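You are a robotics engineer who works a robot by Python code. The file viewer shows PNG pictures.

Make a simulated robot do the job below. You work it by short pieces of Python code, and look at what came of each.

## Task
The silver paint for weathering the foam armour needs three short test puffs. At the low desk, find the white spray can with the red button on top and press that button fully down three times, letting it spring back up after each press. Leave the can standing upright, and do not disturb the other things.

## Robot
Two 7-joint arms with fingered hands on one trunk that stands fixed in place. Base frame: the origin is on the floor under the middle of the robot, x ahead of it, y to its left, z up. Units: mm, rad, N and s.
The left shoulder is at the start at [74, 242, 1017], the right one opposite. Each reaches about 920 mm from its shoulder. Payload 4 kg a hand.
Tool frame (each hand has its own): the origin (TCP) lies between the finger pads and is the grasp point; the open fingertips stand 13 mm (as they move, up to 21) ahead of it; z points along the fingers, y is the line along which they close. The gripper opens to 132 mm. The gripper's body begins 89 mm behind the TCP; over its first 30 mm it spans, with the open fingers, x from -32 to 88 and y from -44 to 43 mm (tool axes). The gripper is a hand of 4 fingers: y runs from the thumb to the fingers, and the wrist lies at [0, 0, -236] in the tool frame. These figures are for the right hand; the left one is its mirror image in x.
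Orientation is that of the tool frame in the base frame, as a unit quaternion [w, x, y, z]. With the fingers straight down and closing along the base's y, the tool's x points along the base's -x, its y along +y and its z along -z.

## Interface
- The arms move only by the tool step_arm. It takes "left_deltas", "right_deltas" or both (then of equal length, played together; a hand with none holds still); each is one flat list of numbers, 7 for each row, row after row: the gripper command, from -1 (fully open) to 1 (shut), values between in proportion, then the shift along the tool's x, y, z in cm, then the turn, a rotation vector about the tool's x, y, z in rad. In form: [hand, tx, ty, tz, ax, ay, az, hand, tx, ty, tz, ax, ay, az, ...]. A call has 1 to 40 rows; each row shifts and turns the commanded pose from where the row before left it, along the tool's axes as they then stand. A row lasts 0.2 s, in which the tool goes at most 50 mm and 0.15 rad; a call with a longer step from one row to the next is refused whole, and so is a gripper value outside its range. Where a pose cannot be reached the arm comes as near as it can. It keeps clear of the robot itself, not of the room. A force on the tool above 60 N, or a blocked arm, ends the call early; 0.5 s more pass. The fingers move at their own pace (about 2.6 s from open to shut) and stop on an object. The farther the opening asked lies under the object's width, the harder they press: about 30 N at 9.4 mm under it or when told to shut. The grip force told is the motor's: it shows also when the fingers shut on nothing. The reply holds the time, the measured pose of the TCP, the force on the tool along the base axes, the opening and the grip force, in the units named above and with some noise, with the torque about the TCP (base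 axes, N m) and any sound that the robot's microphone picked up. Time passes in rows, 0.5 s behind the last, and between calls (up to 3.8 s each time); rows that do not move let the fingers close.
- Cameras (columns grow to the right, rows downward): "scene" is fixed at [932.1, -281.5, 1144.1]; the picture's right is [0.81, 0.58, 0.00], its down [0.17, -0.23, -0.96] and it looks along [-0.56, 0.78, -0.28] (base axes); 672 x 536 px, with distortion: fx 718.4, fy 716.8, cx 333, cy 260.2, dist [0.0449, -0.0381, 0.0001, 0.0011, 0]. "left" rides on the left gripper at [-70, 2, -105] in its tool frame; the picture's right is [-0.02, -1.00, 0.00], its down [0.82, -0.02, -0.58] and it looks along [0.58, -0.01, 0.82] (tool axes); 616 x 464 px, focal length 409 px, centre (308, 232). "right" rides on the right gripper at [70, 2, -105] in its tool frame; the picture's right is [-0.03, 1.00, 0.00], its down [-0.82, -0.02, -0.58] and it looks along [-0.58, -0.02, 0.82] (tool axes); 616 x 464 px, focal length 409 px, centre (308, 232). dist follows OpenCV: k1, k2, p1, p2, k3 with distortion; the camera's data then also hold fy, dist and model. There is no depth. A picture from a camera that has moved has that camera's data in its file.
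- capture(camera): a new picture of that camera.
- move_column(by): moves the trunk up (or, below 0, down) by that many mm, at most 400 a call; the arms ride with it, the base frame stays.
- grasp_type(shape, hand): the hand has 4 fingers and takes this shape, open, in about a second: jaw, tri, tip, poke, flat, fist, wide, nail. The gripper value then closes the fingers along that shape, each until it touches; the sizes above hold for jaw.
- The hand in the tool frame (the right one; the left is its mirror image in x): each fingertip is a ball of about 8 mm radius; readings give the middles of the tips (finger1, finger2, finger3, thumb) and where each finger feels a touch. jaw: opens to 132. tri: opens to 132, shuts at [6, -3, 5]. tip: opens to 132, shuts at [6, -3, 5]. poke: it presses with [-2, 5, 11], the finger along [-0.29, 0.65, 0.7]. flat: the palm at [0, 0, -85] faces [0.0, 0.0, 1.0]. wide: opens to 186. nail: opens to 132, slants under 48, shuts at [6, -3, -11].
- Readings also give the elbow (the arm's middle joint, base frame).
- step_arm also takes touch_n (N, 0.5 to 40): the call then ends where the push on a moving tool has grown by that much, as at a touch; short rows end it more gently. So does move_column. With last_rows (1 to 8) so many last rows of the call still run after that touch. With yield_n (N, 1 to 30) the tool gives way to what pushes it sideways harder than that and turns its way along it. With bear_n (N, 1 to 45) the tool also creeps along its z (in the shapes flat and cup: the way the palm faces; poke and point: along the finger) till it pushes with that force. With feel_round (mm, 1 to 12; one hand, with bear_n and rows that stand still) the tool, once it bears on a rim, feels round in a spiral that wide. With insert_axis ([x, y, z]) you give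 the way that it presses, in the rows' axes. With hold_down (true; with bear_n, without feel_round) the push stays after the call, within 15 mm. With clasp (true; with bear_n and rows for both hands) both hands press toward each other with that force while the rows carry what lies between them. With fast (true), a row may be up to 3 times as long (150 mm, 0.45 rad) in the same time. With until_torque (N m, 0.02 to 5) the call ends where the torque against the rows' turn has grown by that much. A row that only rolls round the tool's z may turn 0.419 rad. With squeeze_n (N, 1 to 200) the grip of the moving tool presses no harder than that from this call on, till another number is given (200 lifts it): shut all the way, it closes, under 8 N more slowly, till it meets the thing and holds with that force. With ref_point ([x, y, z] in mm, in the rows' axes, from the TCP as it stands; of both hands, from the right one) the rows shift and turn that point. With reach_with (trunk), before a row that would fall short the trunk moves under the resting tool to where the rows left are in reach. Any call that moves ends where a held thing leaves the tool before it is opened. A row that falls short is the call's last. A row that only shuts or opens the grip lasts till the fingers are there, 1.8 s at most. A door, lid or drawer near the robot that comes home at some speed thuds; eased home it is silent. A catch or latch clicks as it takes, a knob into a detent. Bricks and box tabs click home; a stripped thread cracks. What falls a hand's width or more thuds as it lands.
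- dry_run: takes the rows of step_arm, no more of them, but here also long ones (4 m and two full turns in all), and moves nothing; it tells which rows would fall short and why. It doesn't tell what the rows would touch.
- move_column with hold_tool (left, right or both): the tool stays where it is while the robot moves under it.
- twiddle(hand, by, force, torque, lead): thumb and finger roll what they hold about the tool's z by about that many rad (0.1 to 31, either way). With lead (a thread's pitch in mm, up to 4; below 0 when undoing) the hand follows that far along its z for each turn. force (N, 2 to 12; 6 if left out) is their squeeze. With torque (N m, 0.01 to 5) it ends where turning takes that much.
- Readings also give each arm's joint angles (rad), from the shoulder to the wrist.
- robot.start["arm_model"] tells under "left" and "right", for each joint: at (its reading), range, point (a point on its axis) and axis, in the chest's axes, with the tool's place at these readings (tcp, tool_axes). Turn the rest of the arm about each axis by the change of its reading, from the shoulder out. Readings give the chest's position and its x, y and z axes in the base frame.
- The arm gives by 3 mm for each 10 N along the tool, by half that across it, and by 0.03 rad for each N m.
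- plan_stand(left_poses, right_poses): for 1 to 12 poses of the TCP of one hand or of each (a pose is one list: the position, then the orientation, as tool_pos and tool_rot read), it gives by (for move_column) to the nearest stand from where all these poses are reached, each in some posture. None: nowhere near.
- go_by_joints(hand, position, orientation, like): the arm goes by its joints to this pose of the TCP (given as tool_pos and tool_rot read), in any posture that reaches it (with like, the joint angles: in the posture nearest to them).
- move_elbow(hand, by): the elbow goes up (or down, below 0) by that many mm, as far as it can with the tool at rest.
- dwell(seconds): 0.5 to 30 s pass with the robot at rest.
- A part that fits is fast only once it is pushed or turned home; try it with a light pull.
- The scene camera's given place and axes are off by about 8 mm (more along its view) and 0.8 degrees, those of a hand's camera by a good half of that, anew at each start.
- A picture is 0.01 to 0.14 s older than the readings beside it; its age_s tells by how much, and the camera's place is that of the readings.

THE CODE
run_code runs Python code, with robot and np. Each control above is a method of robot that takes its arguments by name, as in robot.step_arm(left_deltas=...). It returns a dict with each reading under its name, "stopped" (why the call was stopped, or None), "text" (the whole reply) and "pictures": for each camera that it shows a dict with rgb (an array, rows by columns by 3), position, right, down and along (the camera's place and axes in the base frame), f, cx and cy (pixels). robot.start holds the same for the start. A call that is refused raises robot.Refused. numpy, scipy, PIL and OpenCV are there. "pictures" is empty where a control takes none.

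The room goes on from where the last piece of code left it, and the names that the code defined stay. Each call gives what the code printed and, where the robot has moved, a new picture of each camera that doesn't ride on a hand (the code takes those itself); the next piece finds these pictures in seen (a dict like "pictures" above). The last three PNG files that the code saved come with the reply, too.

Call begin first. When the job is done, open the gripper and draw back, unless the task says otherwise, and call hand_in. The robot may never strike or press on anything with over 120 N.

Request:
begin()

```text
The code runs in /workdir/runs/start0.
t: 0.0
left_tool_pos: [439.9, 480.1, 1058.7]
left_tool_rot: [0.0, -0.001, 1.0, 0.001]
left_force: [-0.7, 0.6, -1.3]
left_wrist_torque: [0.01, 0.04, 0.01]
left_gripper_width: 131.7
left_grip_force: 0.0
left_shape: jaw
left_fingertips: [[-18.3, 73.0, 5.4], [18.1, 74.5, 4.8], [17.5, -74.0, 4.6], [-18.1, -74.5, 5.1]]
left_joint angles: [2.88, 1.192, -2.157, 1.6, -1.183, 2.011, -1.19]
left_elbow: [155.9, 560.9, 1146.2]
right_tool_pos: [470.5, 22.4, 1033.9]
right_tool_rot: [0.0, -0.001, 1.0, 0.0]
right_force: [0.4, -0.9, -0.2]
right_wrist_torque: [-0.04, 0.0, 0.02]
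right_gripper_width: 132.0
right_grip_force: 0.1
right_shape: jaw
right_fingertips: [[18.0, 73.9, 5.4], [-17.6, 73.9, 5.0], [-18.1, -74.0, 4.9], [17.6, -75.0, 4.8]]
right_joint angles: [2.059, 0.145, -1.175, 1.499, 1.841, -2.011, -0.099]
right_elbow: [412.1, -264.7, 1127.4]
trunk travel left (down, up): [-246.0, 509.0]
chest position: [55.8, 0.0, 1019.7]
chest axes: [[0.9774, 0.0004, -0.2113], [-0.0004, 1.0, -0.0001], [0.2113, 0.0001, 0.9774]]
at 0 s; pictures: scene
```

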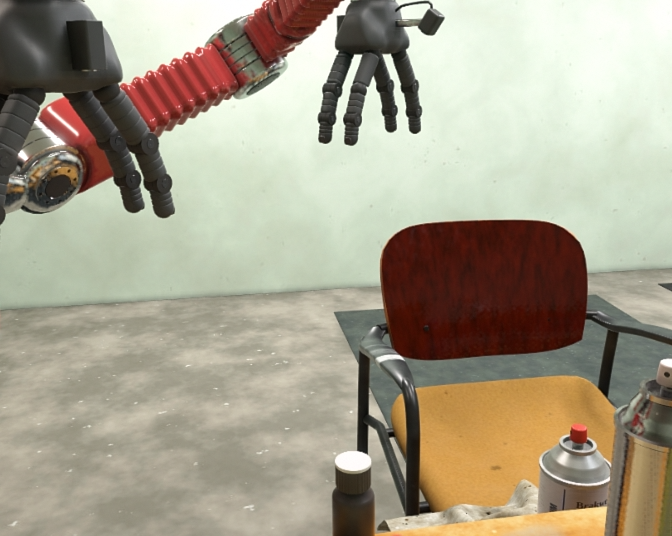

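```python
from PIL import Image
import json
def save(p,name,scale=1):
    im=Image.fromarray(p['rgb'])
    if scale!=1: im=im.resize((int(im.width*scale),int(im.height*scale)),Image.LANCZOS)
    im.save(name)
print(robot.start.keys())
print(robot.start['arm_model'])
pics={}
for c in ['left','right','scene']:
    r=robot.capture(camera=c)
    p=r['pictures'][c]; pics[c]=p
    print(c,{k:v for k,v in p.items() if k!='rgb'})
    save(p,c+'.png',1.5)
```

```text
dict_keys(['stopped', 'text', 't', 'left_tool_pos', 'left_tool_rot', 'left_force', 'left_wrist_torque', 'left_gripper_width', 'left_grip_force', 'left_shape', 'left_fingertips', 'left_joint angles', 'left_elbow', 'right_tool_pos', 'right_tool_rot', 'right_force', 'right_wrist_torque', 'right_gripper_width', 'right_grip_force', 'right_shape', 'right_fingertips', 'right_joint angles', 'right_elbow', 'trunk travel left (down, up)', 'chest position', 'chest axes', 'pictures', 'arm_model'])
{'left': {'at': [2.87962, 1.19276, -2.15775, 1.60082, -1.18368, 2.01062, -1.19049], 'range': [[-1.15192, 2.96706], [-0.40143, 2.56563], [-2.56563, 2.56563], [0.03491, 2.51327], [-2.86234, 2.86234], [-2.00713, 2.00713], [-3.00197, 3.00197]], 'point': [[18.7, 170.4, 1.3], [18.7, 242.3, 1.3], [28.8, 340.9, 39.2], [75.0, 561.5, 146.1], [155.0, 554.8, 219.7], [317.4, 480.4, 351.5], [329.0, 480.4, 297.7]], 'axis': [[0.0, -1.0, -0.0001], [-0.9662, 0.0, 0.258], [-0.0952, -0.9293, -0.3567], [0.6717, 0.2045, -0.712], [-0.7315, 0.3352, -0.5938], [0.3622, 0.9288, 0.0782], [-0.2112, 0.0, 0.9774]], 'slides': [False, False, False, False, False, False, False], 'tcp': [367.3, 480.4, 120.5], 'tool_axes': [[-0.9774, -0.0008, -0.2112], [-0.0008, 1.0, -0.0002], [0.2112, 0.0, -0.9774]]}, 'right': {'at': [2.06001, 0.14416, -1.17461, 1.49994, 1.84097, -2.01062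, -0.09966], 'range': [[-1.15192, 2.96706], [-0.40143, 2.56563], [-2.56563, 2.56563], [0.03491, 2.51327], [-2.86234, 2.86234], [-2.00713, 2.00713], [-3.00197, 3.00197]], 'point': [[18.7, -170.5, 1.3], [18.7, -242.5, 1.3], [111.3, -257.7, 50.7], [325.4, -265.1, 178.5], [352.1, -177.5, 237.4], [351.5, 22.4, 333.9], [363.2, 22.4, 280.1]], 'axis': [[0.0, -1.0, -0.0001], [0.4708, 0.0001, -0.8822], [0.8731, -0.1438, 0.4659], [-0.4833, -0.3819, 0.7878], [-0.0027, 0.9005, 0.4349], [0.9727, -0.0986, 0.2101], [0.2112, -0.0002, -0.9775]], 'slides': [False, False, False, False, False, False, False], 'tcp': [401.5, 22.3, 102.9], 'tool_axes': [[-0.9775, -0.0009, -0.2112], [-0.0009, 1.0, -0.0004], [0.2112, -0.0002, -0.9775]]}}
left {'position': array([ 510.5,  483. , 1161.8]), 'right': array([ 2.740e-02, -9.996e-01, -3.000e-04]), 'down': array([-0.8139, -0.0225,  0.5804]), 'along': array([-0.5802, -0.0155, -0.8143]), 'f': 409.4, 'cx': 308.0, 'cy': 232.0, 'age_s': 0.026}
right {'position': array([ 402.1,   24.3, 1136.2]), 'right': array([2.350e-02, 9.997e-01, 8.000e-04]), 'down': array([ 0.8168, -0.0197,  0.5766]), 'along': array([ 0.5764, -0.0129, -0.8171]), 'f': 409.4, 'cx': 308.0, 'cy': 232.0, 'age_s': 0.035}
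scene {'position': array([ 932.1, -281.5, 1144.1]), 'right': array([0.813 , 0.5822, 0.    ]), 'down': array([ 0.165 , -0.2304, -0.959 ]), 'along': array([-0.5584,  0.7797, -0.2834]), 'f': 718.4, 'cx': 333.0, 'cy': 260.2, 'fy': 716.8, 'dist': array([ 0.0449, -0.0381,  0.0001,  0.0011,  0.    ]), 'model': 'radial', 'age_s': 0.057}
at 0 s; pictures: left.png, right.png, scene.png
```

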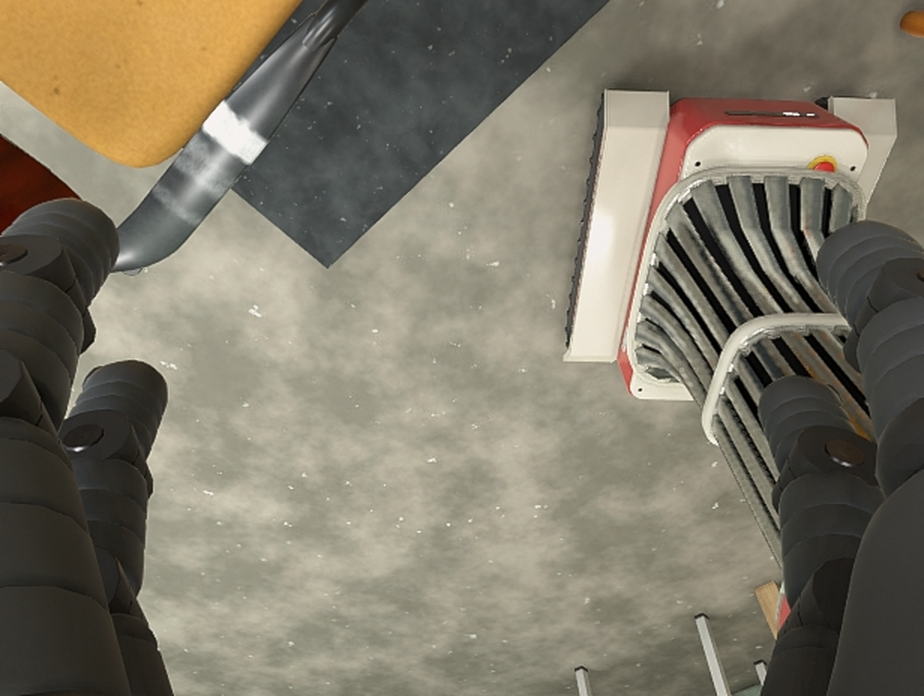

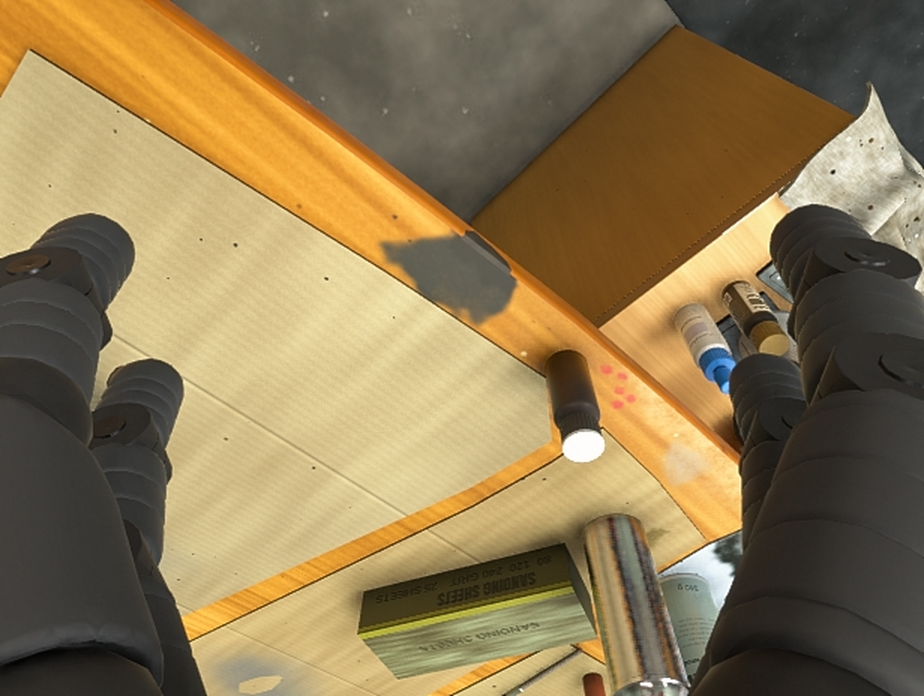

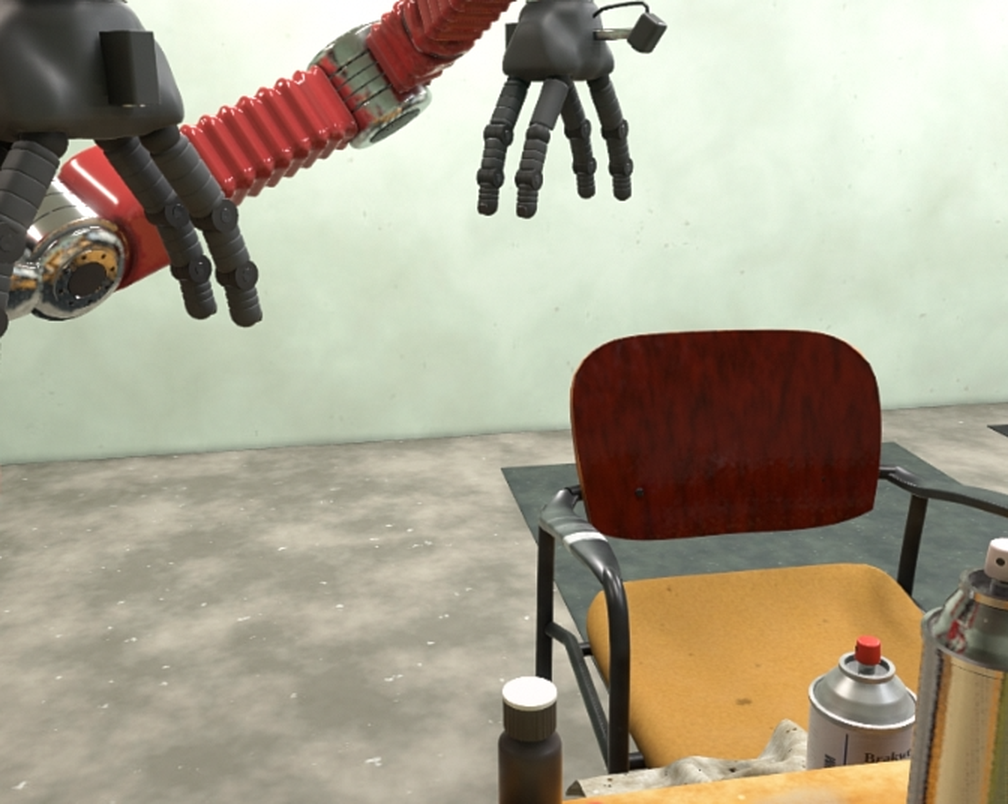

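```python
from scipy.spatial.transform import Rotation as Rot
import cv2
state={'r':robot.start}
def q2R(q): return Rot.from_quat([q[1],q[2],q[3],q[0]]).as_matrix()
def R2q(R):
    x,y,z,w=Rot.from_matrix(R).as_quat(); return [w,x,y,z]
def pose(h,r=None):
    r=r or state['r']; return np.array(r[h+'_tool_pos'],float), q2R(r[h+'_tool_rot'])
def mkrows(p0,R0,p1,R1,g,step=30.,astep=0.12,n=None):
    p1=np.array(p1,float)
    rv=Rot.from_matrix(R0.T@R1).as_rotvec()
    if n is None: n=max(1,int(np.ceil(max(np.linalg.norm(p1-p0)/step,np.linalg.norm(rv)/astep))))
    rows=[];R=R0.copy()
    for i in range(n):
        d=R.T@((p1-p0)/n)/10
        rows+=[g,*d,*(rv/n)]
        R=R@Rot.from_rotvec(rv/n).as_matrix()
    return [float(v) for v in rows]
def brief(r,h):
    print('t',r.get('t'),'stopped',r['stopped'],'|',h,'pos',r[h+'_tool_pos'],'rot',r[h+'_tool_rot'],'F',r[h+'_force'],'T',r[h+'_wrist_torque'],'w',r[h+'_gripper_width'],'elbow',r[h+'_elbow'])
def go(h,p1,R1=None,g=-1,step=30.,astep=0.12,dry=False,**kw):
    p0,R0=pose(h)
    if R1 is None:R1=R0
    rows=mkrows(p0,R0,p1,R1,g,step,astep)
    if dry:
        r=robot.dry_run(**{h+'_deltas':rows}); print(r['text']); return r
    r=robot.step_arm(**{h+'_deltas':rows},**kw); state['r']=r; brief(r,h); return r
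def cap(c,name=None,scale=1.5):
    r=robot.capture(camera=c); p=r['pictures'][c]
    if name: save(p,name+'.png',scale); pics[name]=p
    return p
def ray(p,u,v):
    if 'dist' in p:
        K=np.array([[p['f'],0,p['cx']],[0,p['fy'],p['cy']],[0,0,1]])
        x,y=cv2.undistortPoints(np.array([[[u,v]]],float),K,p['dist'])[0,0]
    else: x=(u-p['cx'])/p['f'];y=(v-p['cy'])/p['f']
    d=p['along']+x*p['right']+y*p['down']; return np.array(p['position'],float),d/np.linalg.norm(d)
def proj(p,X):
    d=np.array(X,float)-p['position']; z=d@p['along']; x=d@p['right']/z;y=d@p['down']/z
    if 'dist' in p:
        K=np.array([[p['f'],0,p['cx']],[0,p['fy'],p['cy']],[0,0,1]])
        return cv2.projectPoints(np.array([[x,y,1.]]),np.zeros(3),np.zeros(3),K,p['dist'])[0].ravel()
    return np.array([p['cx']+p['f']*x,p['cy']+p['f']*y])
def tri(rays):
    A=np.zeros((3,3));b=np.zeros(3)
    for o,d in rays:
        M=np.eye(3)-np.outer(d,d);A+=M;b+=M@o
    X=np.linalg.solve(A,b)
    return X,[float(np.linalg.norm(np.cross(X-o,d))) for o,d in rays]
Rdown=np.diag([-1.,1,-1])
go('right',[520,230,1080],dry=True)
```

```text
right hand would fall short: row 6, 7, 8 (row 6: the arm would meet the robot's body; short by 24.0 mm and 0.0 rad; no clear posture reaches the last pose from here; it does with the tool turned by [0.524, 0.0, 0.0] rad about the base axes; with reach_with the robot looks for a place from which the rows are in reach)
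right fingertips at the last pose, as now bent (base frame): [[501.0, 304.0, 1076.0], [537.0, 304.0, 1076.0], [537.0, 156.0, 1076.0], [501.0, 156.0, 1076.0]]
at 0 s; pictures: scene
```

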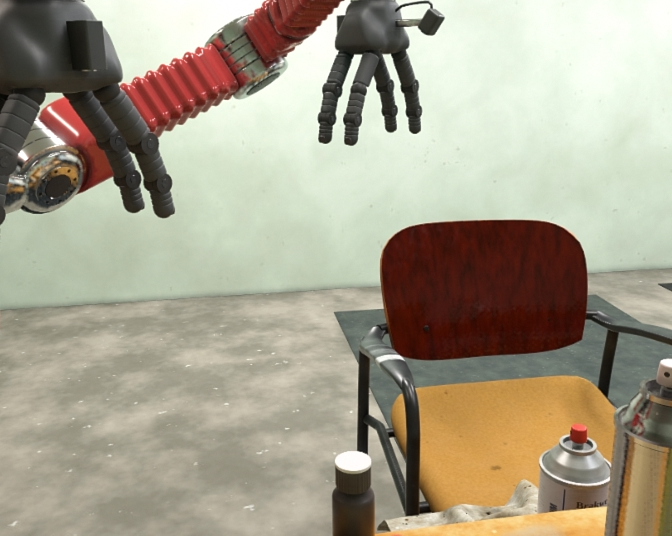

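```python
def Rz(a): return Rot.from_rotvec([0,0,a]).as_matrix()
def Ry(a): return Rot.from_rotvec([0,a,0]).as_matrix()
def Rx(a): return Rot.from_rotvec([a,0,0]).as_matrix()
R1=Rz(0.7)@Ry(-0.15)@Rdown
d=go('right',[510,90,1040],R1,dry=True)
if 'fall short' not in d['text']:
    go('right',[510,90,1040],R1)
    cap('right','r1')
```

```text
every row is in reach
right fingertips at the last pose, as now bent (base frame): [[449.0, 136.0, 1033.0], [476.0, 159.0, 1038.0], [571.0, 45.0, 1038.0], [544.0, 22.0, 1033.0]]
t 2.3 stopped None | right pos [508.7, 89.9, 1041.7] rot [0.07, -0.342, 0.937, 0.025] F [-0.1, 0.4, -1.0] T [0.0, 0.0, 0.02] w 132.0 elbow [396.6, -229.5, 1167.4]
at 2 s; pictures: scene, r1.png
```

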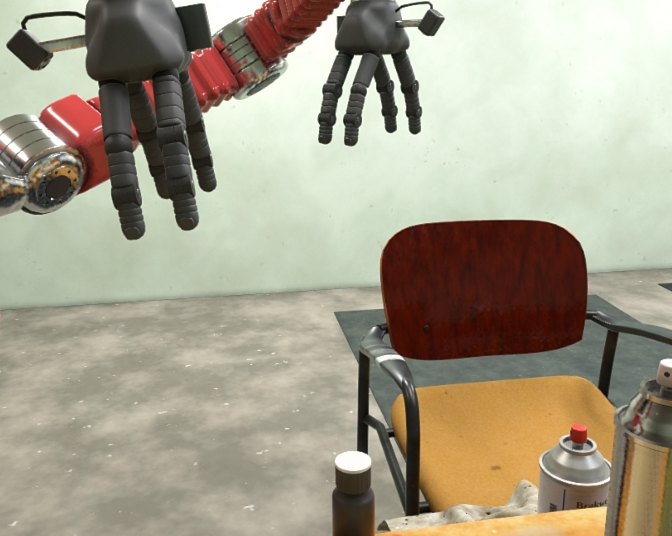

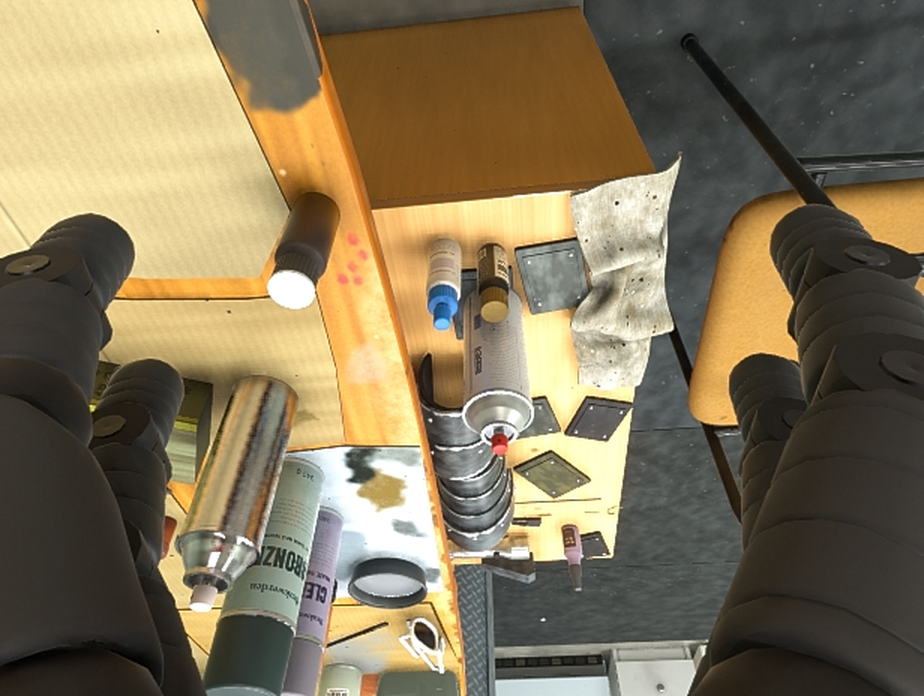

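```python
def crop(p,u,v,w,name,s=8):
    im=Image.fromarray(p['rgb']).crop((int(u-w),int(v-w),int(u+w),int(v+w))).resize((2*w*s,2*w*s),Image.BICUBIC); im.save(name+'.png'); print(name,'origin',int(u-w),int(v-w),'scale',s)
pics['s1']=cap('scene')
crop(pics['s1'],578,460,60,'c1',7)
crop(pics['r1'],332,270,60,'c2',7)
X,e=tri([ray(pics['s1'],579,427),ray(pics['r1'],500/1.5,449/1.5)]);print(X,e)
X2,e=tri([ray(pics['s1'],352,461),ray(pics['r1'],291/1.5,289/1.5),ray(pics['right'],583/1.5,446/1.5)]);print('dark bottle',X2,e)
X2,e=tri([ray(pics['s1'],668,362),ray(pics['r1'],201/1.5,605/1.5)]);print('metal can',X2,e)
```

```text
c1 origin 518 400 scale 7
c2 origin 272 210 scale 7
[767.19516792 342.19853721 802.86602881] [0.47796166525897105, 0.477961665258988]
dark bottle [676.00437163  97.63989236 856.58821073] [1.4305634969112773, 2.8746327905438886, 3.5726459603432947]
metal can [862.39794291 156.40452573 961.1081804 ] [2.598338353593298, 2.598338353593496]
at 2 s; pictures: c1.png, c2.png
```

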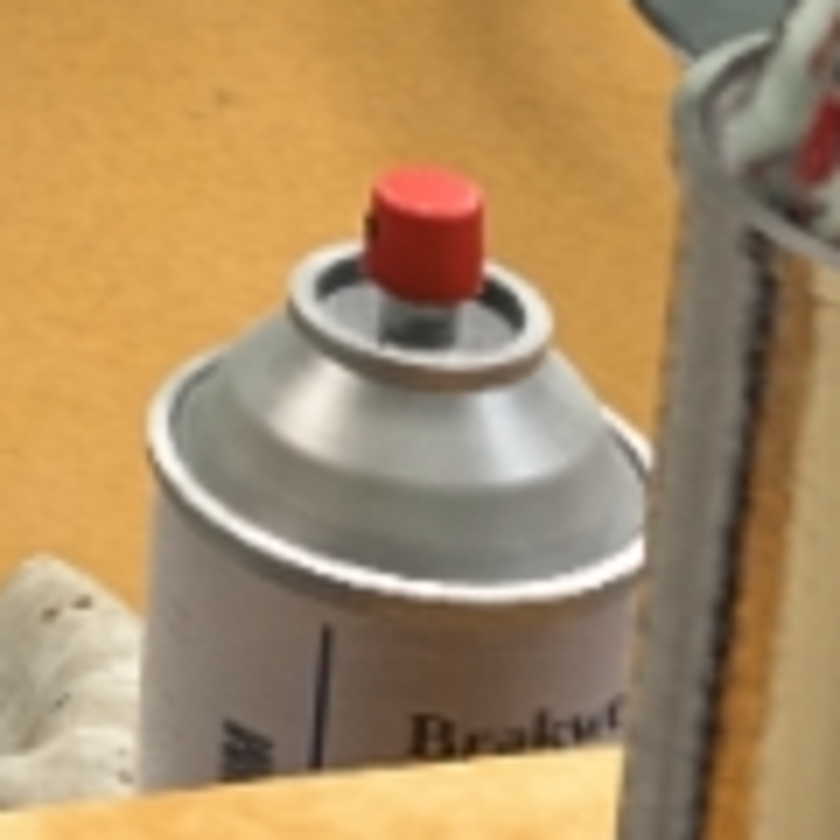

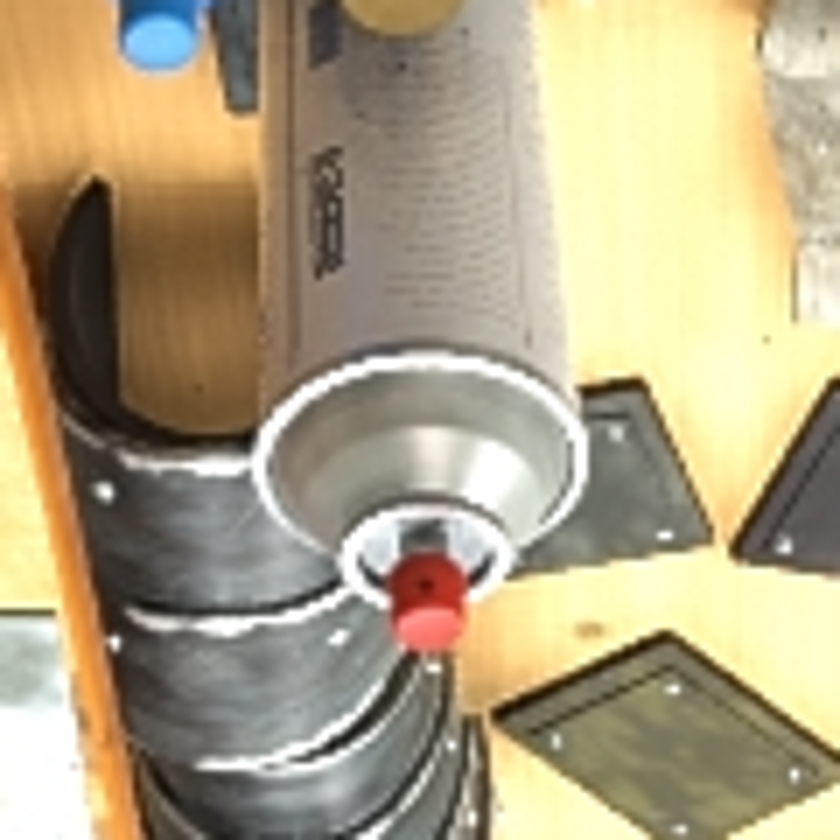

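```python
r=robot.grasp_type(shape='poke',hand='left'); state['r']=r
print(r['text'])
cap('left','l1')
pics['s2']=cap('scene')
crop(pics['s2'],380,80,80,'c1',5)
```

```text
t: 3.9
left_tool_pos: [441.7, 481.5, 1056.7]
left_tool_rot: [0.0, -0.001, 1.0, 0.001]
left_force: [-0.3, 0.0, 0.7]
left_wrist_torque: [0.01, 0.0, 0.02]
left_gripper_width: 0.2
left_grip_force: 0.0
left_shape: poke
left_fingertips: [[-17.8, 8.1, -30.7], [18.3, 9.8, -30.2], [17.7, -8.7, -30.3], [-2.0, 3.8, 5.8]]
left_joint angles: [2.88, 1.192, -2.157, 1.6, -1.183, 2.012, -1.19]
left_elbow: [162.0, 561.6, 1143.9]
right_tool_pos: [508.5, 89.9, 1041.6]
right_tool_rot: [0.07, -0.342, 0.937, 0.025]
right_force: [0.9, 0.3, -0.3]
right_wrist_torque: [0.0, 0.0, -0.02]
right_gripper_width: 132.0
right_grip_force: 0.0
right_shape: jaw
right_fingertips: [[18.0, 73.9, 5.4], [-17.6, 73.9, 5.0], [-18.1, -74.0, 4.9], [17.6, -75.0, 4.8]]
right_joint angles: [2.206, 0.047, -1.358, 1.325, 1.845, -1.765, -0.911]
right_elbow: [396.6, -229.5, 1167.4]
trunk travel left (down, up): [-246.0, 509.0]
chest position: [55.9, -0.5, 1019.2]
chest axes: [[0.9772, 0.0002, -0.2123], [-0.0003, 1.0, -0.0001], [0.2123, 0.0001, 0.9772]]
c1 origin 300 0 scale 5
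at 4 s; pictures: scene, l1.png, c1.png
```

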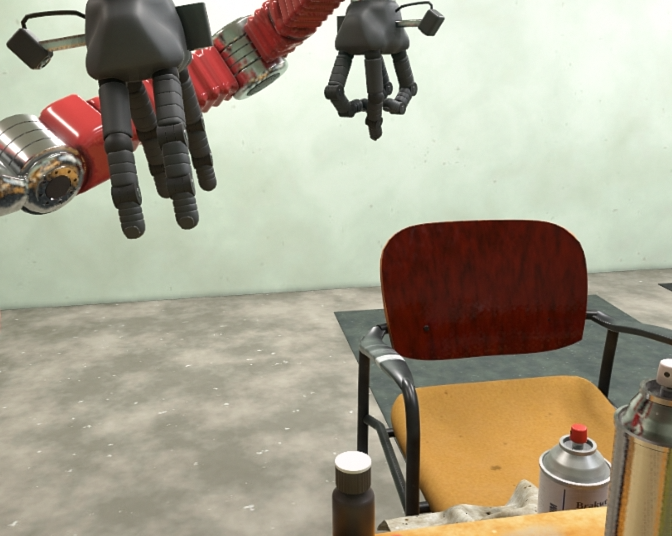

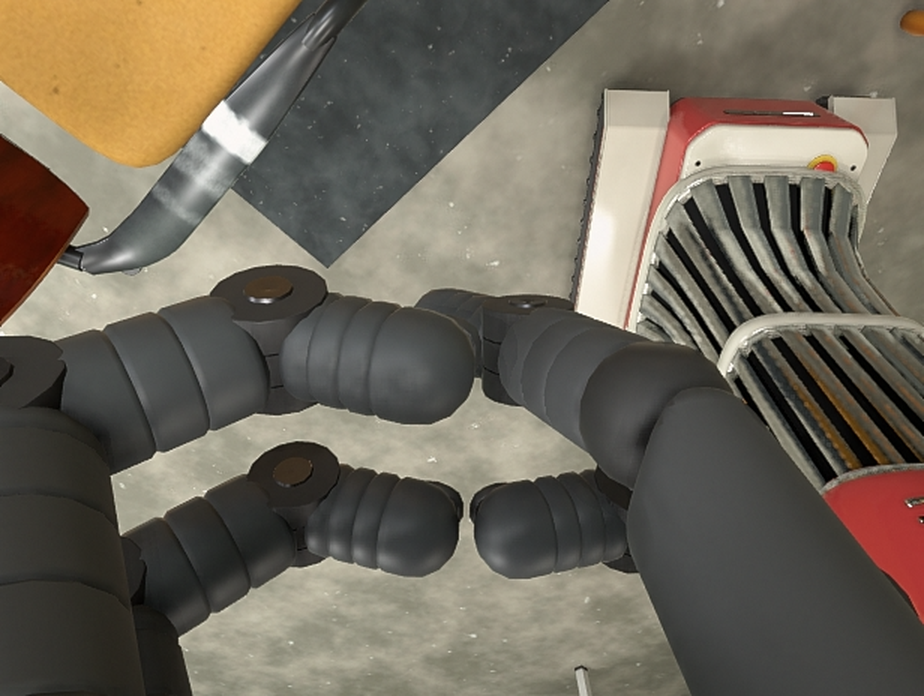

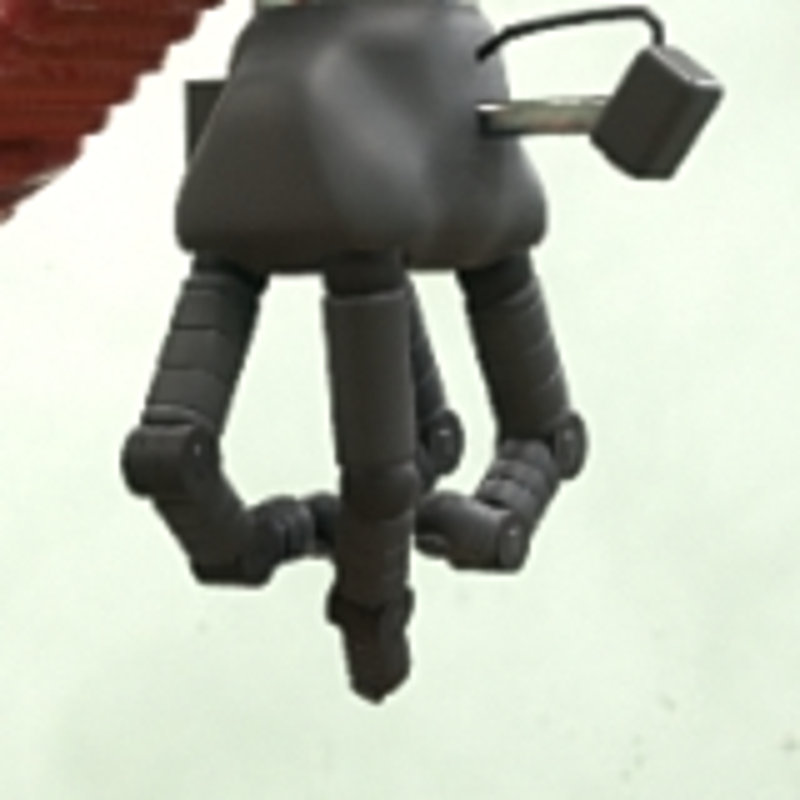

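```python
def Rpress(tilt,head):
    e=np.array([0.407,0.913,0]);e/=np.linalg.norm(e);z=np.array([0,0,1.])
    h=np.array([np.cos(head),np.sin(head),0]);dn=np.array([0,0,-1.])
    zw=dn*np.cos(tilt)+h*np.sin(tilt); ew=dn*np.sin(tilt)-h*np.cos(tilt)
    A=np.c_[e,z,np.cross(e,z)];B=np.c_[ew,zw,np.cross(ew,zw)]
    return B@A.T
Btn=np.array([767.2,342.2,802.9])
ctip=np.array([-2,3.8,5.8])
RP=Rpress(np.radians(33),np.radians(-15))
print(RP)
tgt=Btn+[0,0,8+90]-RP@ctip
p0,R0=pose('left')
mid=np.array([680,400,1000.])
rows=mkrows(p0,R0,mid,RP,-1)+mkrows(mid,RP,tgt,RP,-1)+mkrows(tgt,RP,tgt-[0,0,105],RP,-1)
print(len(rows)//7, robot.dry_run(left_deltas=rows)['text'])
```

```text
[[-0.56623131 -0.63452422  0.52608091]
 [-0.79385572  0.5915425  -0.14096295]
 [-0.22175481 -0.49744998 -0.83867057]]
18 every row is in reach
left fingertips at the last pose, as now bent (base frame): [[752.0, 361.0, 830.0], [732.0, 333.0, 821.0], [743.0, 322.0, 830.0], [764.0, 340.0, 798.0]]
at 4 s; pictures: scene
```

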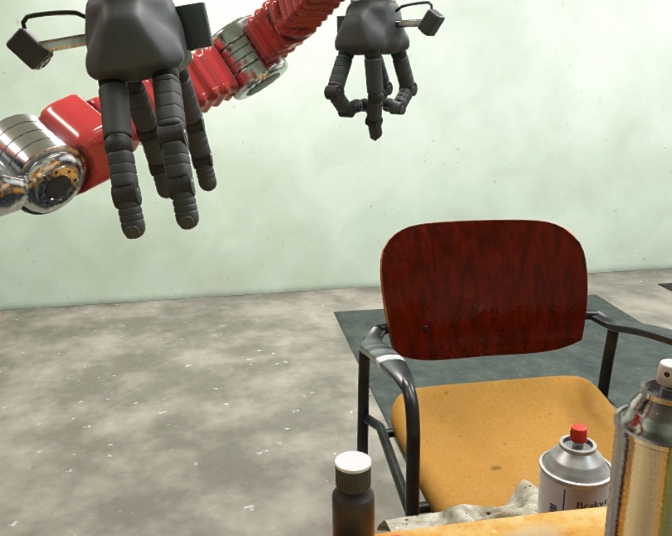

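```python
r=go('left',mid,RP,step=25,astep=0.1)
print(r['left_fingertips'])
r=go('left',tgt,RP,step=20)
print(r['text'])
cap('left','l2');cap('right','r2')
```

```text
t 7.2 stopped None | left pos [678.8, 398.6, 1001.6] rot [0.216, -0.412, 0.866, -0.185] F [-0.3, 0.2, 0.0] T [-0.02, 0.0, 0.0] w 0.2 elbow [245.2, 528.3, 1135.8]
[[-18.4, 11.4, -33.2], [18.3, 10.0, -33.0], [17.4, -10.2, -33.1], [-0.1, 0.0, 5.3]]
t 9.2 stopped None | left pos [763.7, 338.5, 908.6] rot [0.215, -0.412, 0.866, -0.184] F [0.3, 1.0, -0.5] T [0.01, 0.0, -0.01] w 0.2 elbow [325.6, 473.5, 1113.8]
t: 9.2
left_tool_pos: [763.7, 338.5, 908.6]
left_tool_rot: [0.215, -0.412, 0.866, -0.184]
left_force: [0.3, 1.0, -0.5]
left_wrist_torque: [0.01, 0.0, -0.01]
left_gripper_width: 0.2
left_grip_force: 0.0
left_shape: poke
left_fingertips: [[-18.4, 11.4, -33.2], [18.3, 10.0, -33.0], [17.4, -10.2, -33.1], [-0.1, 0.0, 5.3]]
left_joint angles: [2.208, 0.782, -2.035, 1.258, -1.328, 0.949, -0.255]
left_elbow: [325.6, 473.5, 1113.8]
right_tool_pos: [508.7, 90.0, 1041.7]
right_tool_rot: [0.07, -0.342, 0.937, 0.025]
right_force: [1.1, 0.4, 0.9]
right_wrist_torque: [0.02, -0.03, -0.02]
right_gripper_width: 132.0
right_grip_force: 0.1
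right_shape: jaw
right_fingertips: [[18.0, 73.9, 5.4], [-17.6, 73.9, 5.0], [-18.1, -74.0, 4.9], [17.6, -75.0, 4.8]]
right_joint angles: [2.204, 0.049, -1.358, 1.328, 1.845, -1.765, -0.909]
right_elbow: [395.4, -230.1, 1167.6]
left joints allow a turn about the tool's z of: [2.618, -3.316]
trunk travel left (down, up): [-246.0, 509.0]
chest position: [55.9, 0.4, 1020.0]
chest axes: [[0.9774, 0.0, -0.2115], [0.0, 1.0, -0.0001], [0.2115, 0.0001, 0.9774]]
at 9 s; pictures: scene, l2.png, r2.png
```

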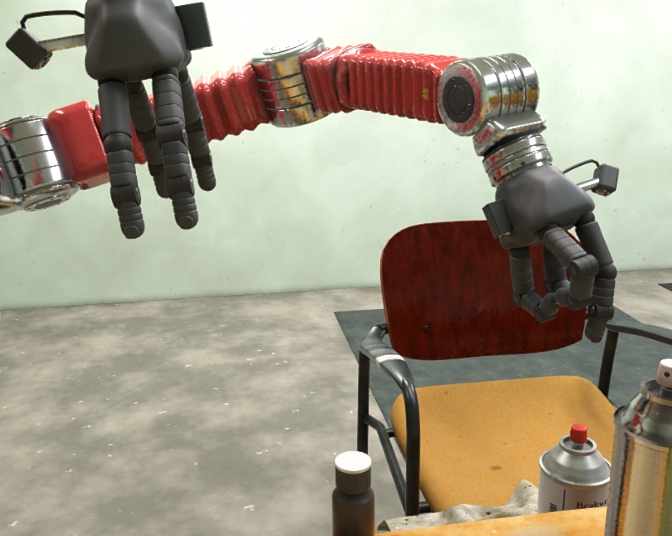

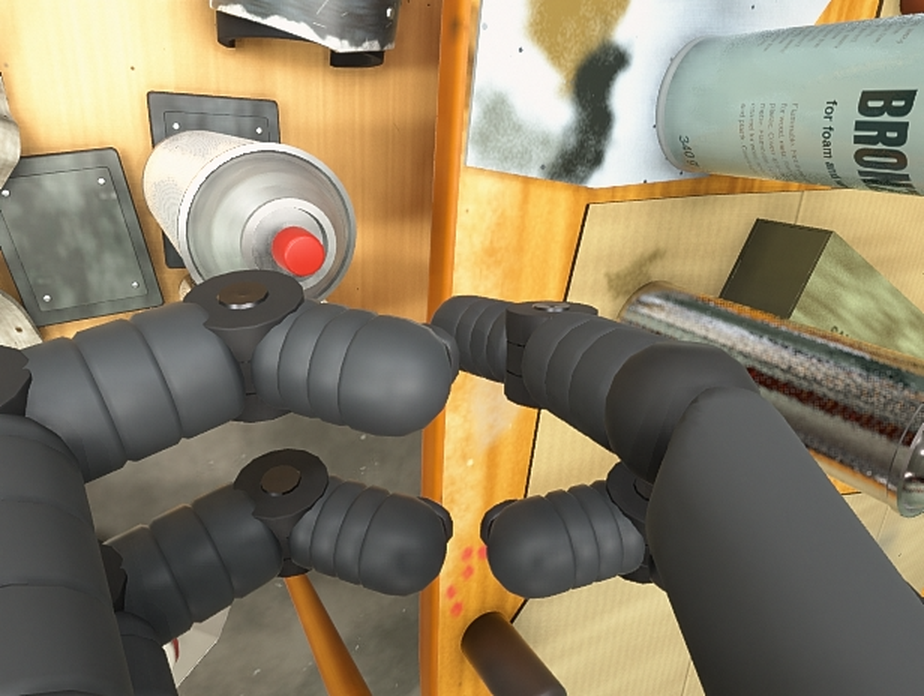

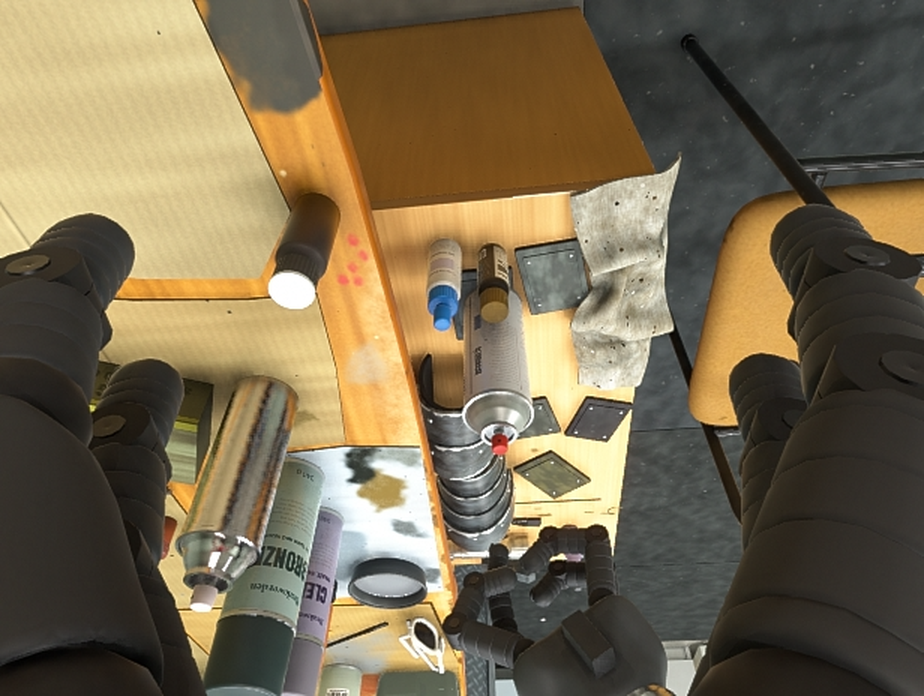

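```python
ctip=np.array([-0.1,0,5.3])
def tip(r=None):
    r=r or state['r'];p,R=pose('left',r);return p+R@np.array(r['left_fingertips'][3])
print(tip())
print(proj(pics['l2'],Btn)*1.5, proj(pics['l2'],tip())*1.5, proj(pics['r2'],tip())*1.5)
crop(pics['l2'],170,140,80,'c1',5)
r=go('left',Btn+[0,8,8+45]-RP@ctip,RP,step=15)
cap('left','l3');pics['r3']=cap('right');pics['s3']=cap('scene')
print(tip())
u,v=proj(pics['l3'],Btn);crop(pics['l3'],u,v,50,'c2',8)
```

```text
[766.53458387 337.82902506 904.17112578]
[304.38120907 225.11176452] [458.67179079 316.31200787] [506.36969835 555.85609319]
c1 origin 90 60 scale 5
t 10.6 stopped None | left pos [763.8, 350.7, 860.3] rot [0.215, -0.413, 0.866, -0.185] F [-0.1, 0.2, -0.8] T [0.0, -0.01, 0.0] w 0.2 elbow [327.1, 478.1, 1099.3]
[766.63747916 350.02314753 855.87387497]
c2 origin 207 139 scale 8
at 11 s; pictures: scene, c1.png, l3.png, c2.png
```

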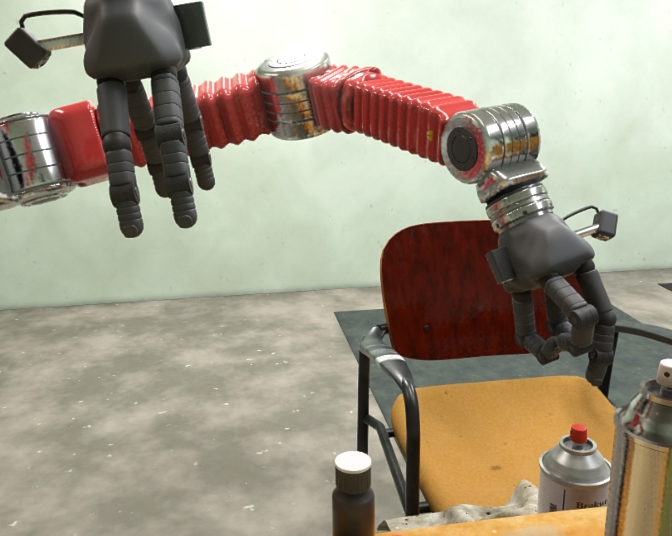

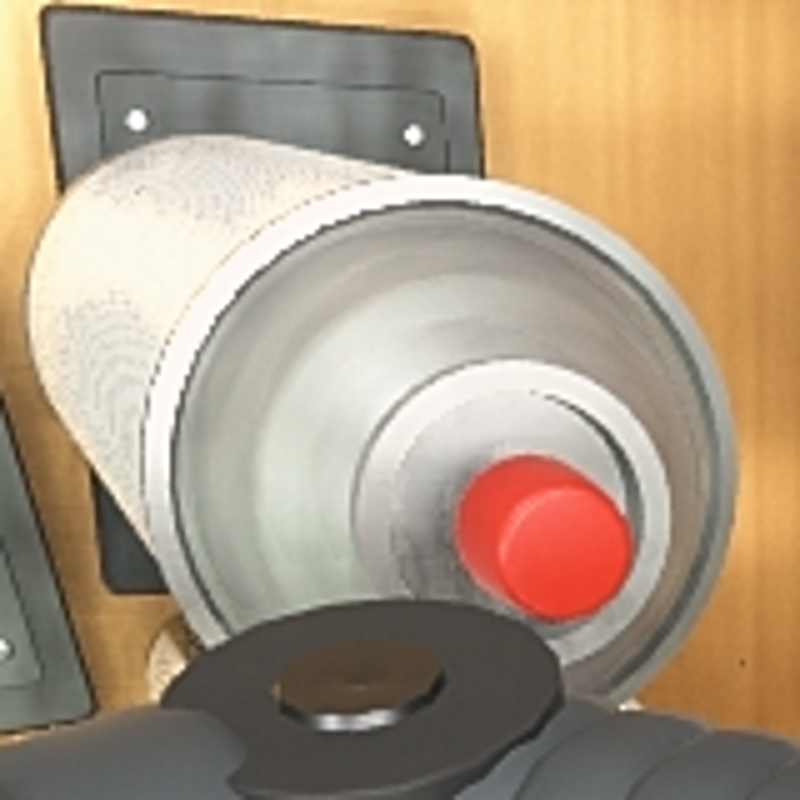

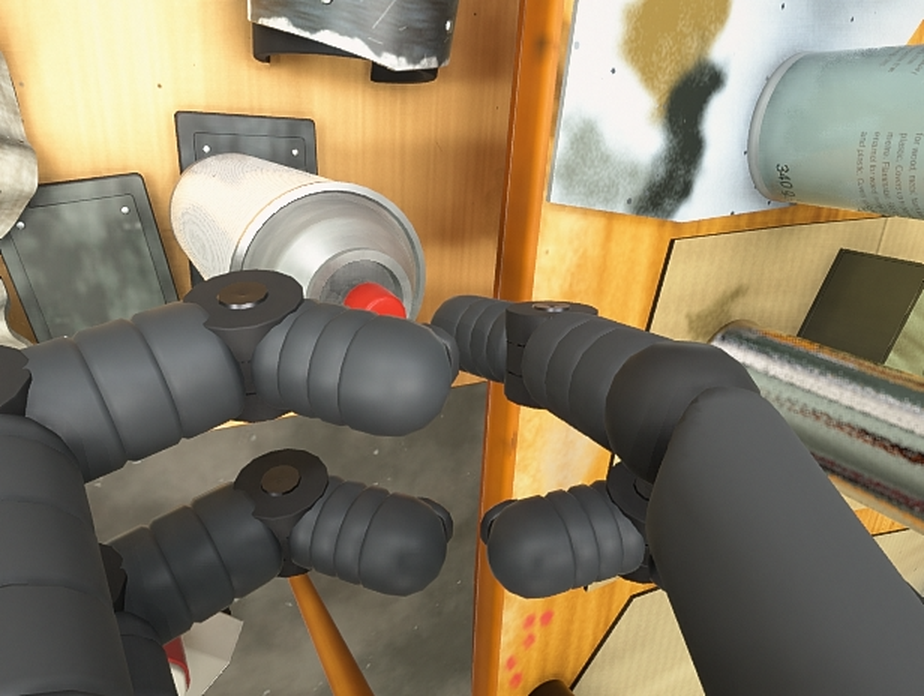

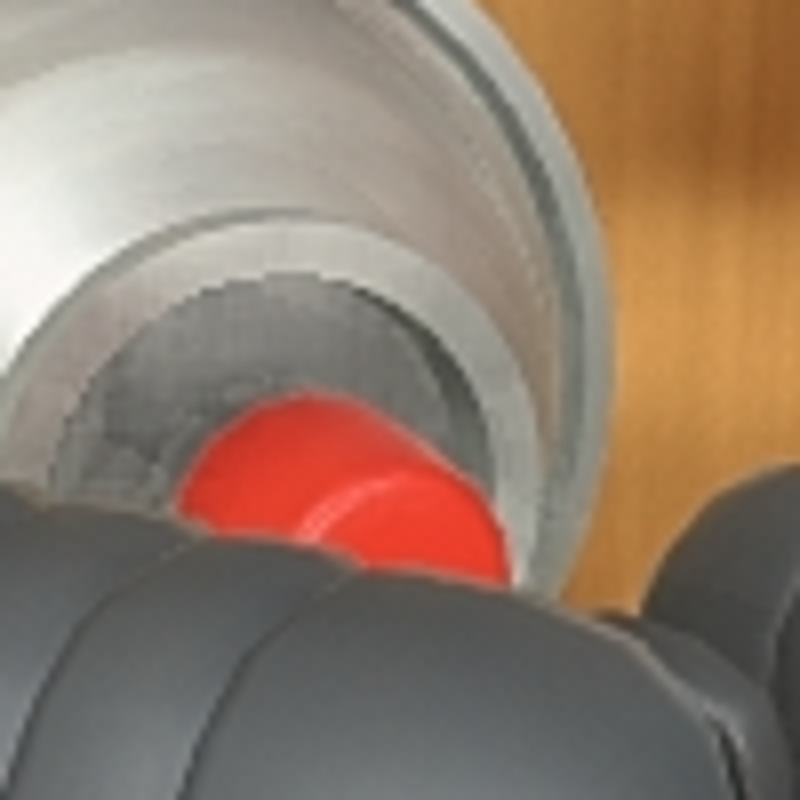

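```python
from PIL import ImageDraw
def cropm(p,u,v,w,name,s=8,marks=()):
    x0,y0=int(u-w),int(v-w)
    im=Image.fromarray(p['rgb']).crop((x0,y0,x0+2*w,y0+2*w)).resize((2*w*s,2*w*s),Image.BICUBIC)
    d=ImageDraw.Draw(im)
    for X,rad,col in marks:
        a,b=proj(p,X); rr=rad*p['f']/((np.array(X)-p['position'])@p['along'])*s
        a=(a+.5-x0)*s;b=(b+.5-y0)*s
        d.ellipse([a-rr,b-rr,a+rr,b+rr],outline=col);d.line([a-4,b,a+4,b],fill=col);d.line([a,b-4,a,b+4],fill=col)
    im.save(name+'.png'); print(name,'origin',x0,y0,'scale',s)
X,e=tri([ray(pics['l2'],202.7,170.1),ray(pics['l3'],256.7,211.2),ray(pics['r1'],272+428/7-.5,210+628/7-.5)]);print(X,e)
X3,e=tri([ray(pics['l2'],202.7,170.1),ray(pics['l3'],256.7,211.2)]);print(X3,e)
p,R=pose('left');tips=[p+R@np.array(t) for t in state['r']['left_fingertips']]
m=[(t,8,'cyan') for t in tips]+[(X,7.5,'lime')]
cropm(pics['s3'],585,395,55,'c1',8,m)
cropm(pics['r3'],338,325,45,'c2',10,m)
cropm(pics['l3'],300,270,140,'c3',3,m)
```

```text
[760.42986423 336.85862447 807.48734527] [1.0483334599998897, 1.1709880065789997, 1.847873041910784]
[760.07761652 334.70690179 801.3279533 ] [0.3490667990500373, 0.3490667990501357]
c1 origin 530 340 scale 8
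c2 origin 293 280 scale 10
c3 origin 160 130 scale 3
at 11 s; pictures: c1.png, c2.png, c3.png
```

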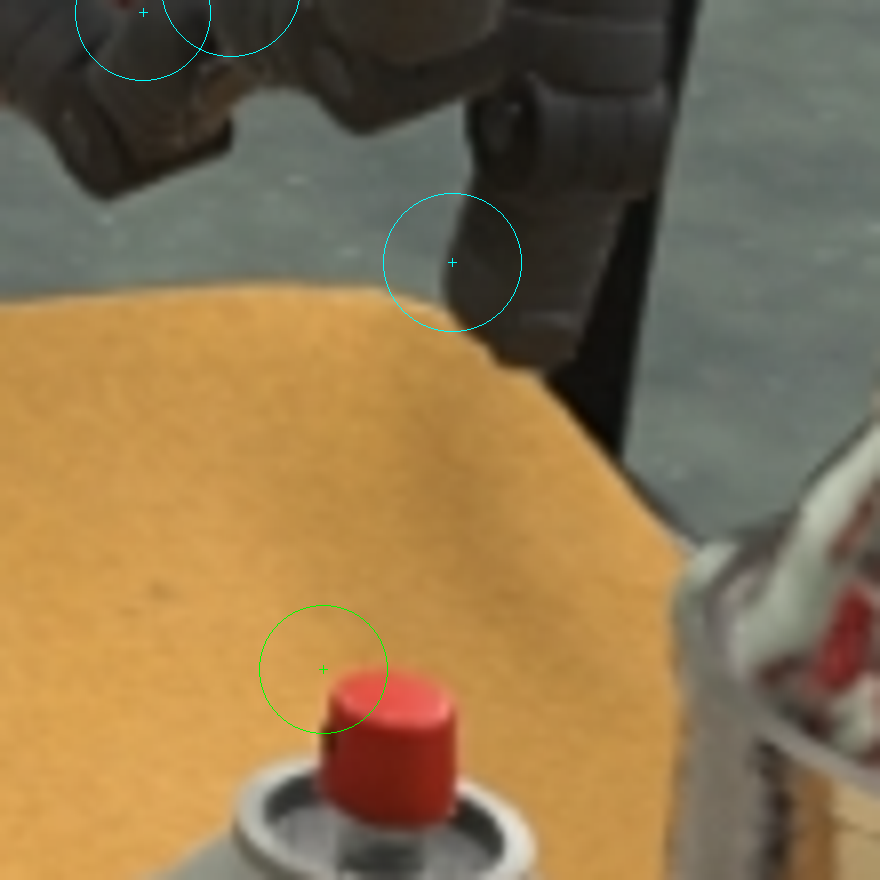

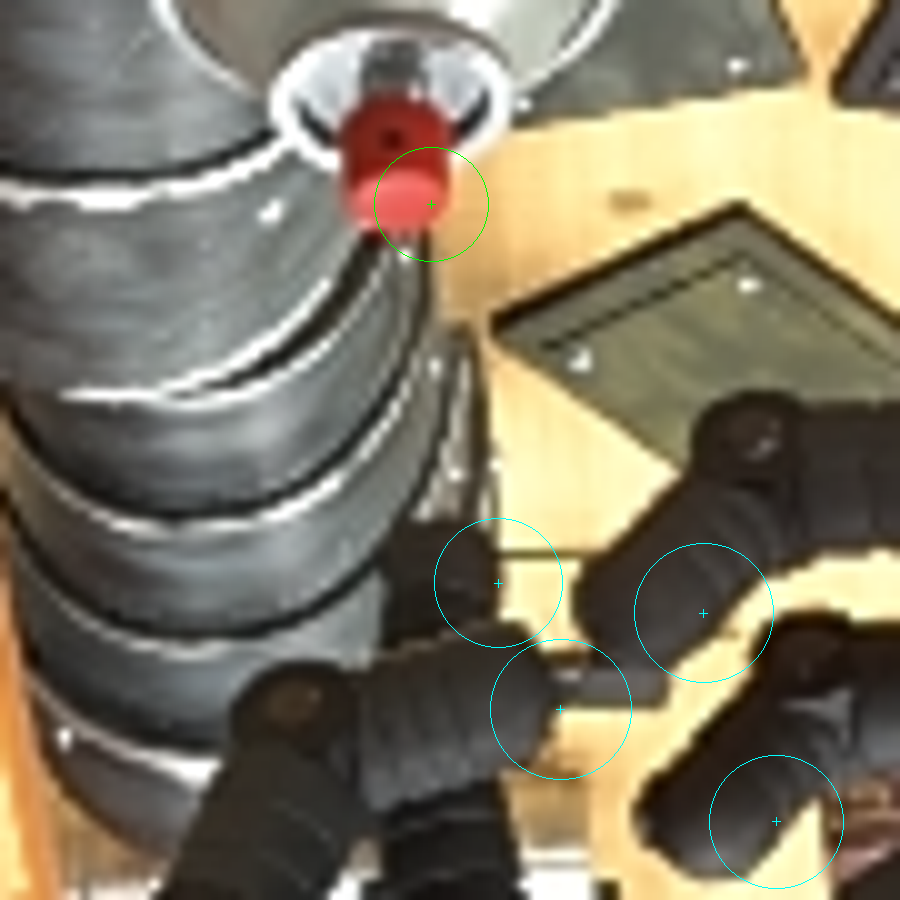

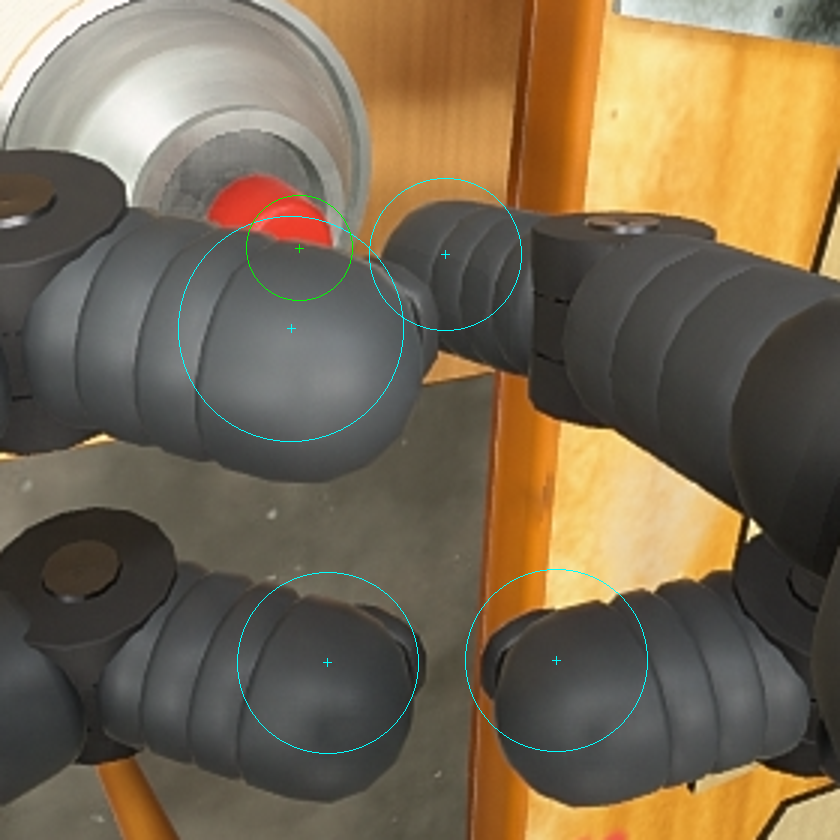

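```python
rs=[ray(pics['s3'],530+333/8-.5,340+682/8-.5),ray(pics['r3'],293+45.8-.5,280+20.4-.5),ray(pics['l3'],256.7-3,211.2-8),ray(pics['l2'],202.7-2.5,170.1-6.5)]
print(tri(rs));print(tri(rs[:2]));print(tri(rs[2:]))
Btn,_=tri(rs)
r=go('left',Btn+[0,0,8+18]-RP@ctip,RP,step=8)
r=robot.dwell(seconds=0.5);state['r']=r
print(tip(),r['left_force'])
pics['l4']=cap('left');pics['r4']=cap('right');pics['s4']=cap('scene')
p,R=pose('left');tips=[p+R@np.array(t) for t in state['r']['left_fingertips']]
m=[(tips[3],8,'cyan')]+[(Btn,7.5,'lime')]
cropm(pics['s4'],582,415,40,'c1',10,m)
cropm(pics['r4'],338,305,35,'c2',12,m)
cropm(pics['l4'],290,220,100,'c3',4,m)
```

```text
(array([760.93402179, 340.29123944, 805.14946682]), [0.733172597381465, 1.3919014728522743, 0.8355792060829847, 0.9764277178586166])
(array([760.57720436, 341.66730727, 804.29292129]), [0.6548606731380325, 0.6548606731380838])
(array([761.87732834, 337.22859939, 799.02214056]), [0.40547217881206676, 0.4054721788122535])
t 12.3 stopped None | left pos [759.9, 342.0, 836.1] rot [0.216, -0.412, 0.866, -0.185] F [0.6, -1.0, -0.1] T [0.01, 0.02, 0.01] w 0.2 elbow [328.0, 480.4, 1091.8]
[762.74585026 341.42483187 831.7789951 ] [-0.3, 0.0, -0.5]
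c1 origin 542 375 scale 10
c2 origin 303 270 scale 12
c3 origin 190 120 scale 4
at 13 s; pictures: scene, c1.png, c2.png, c3.png
```

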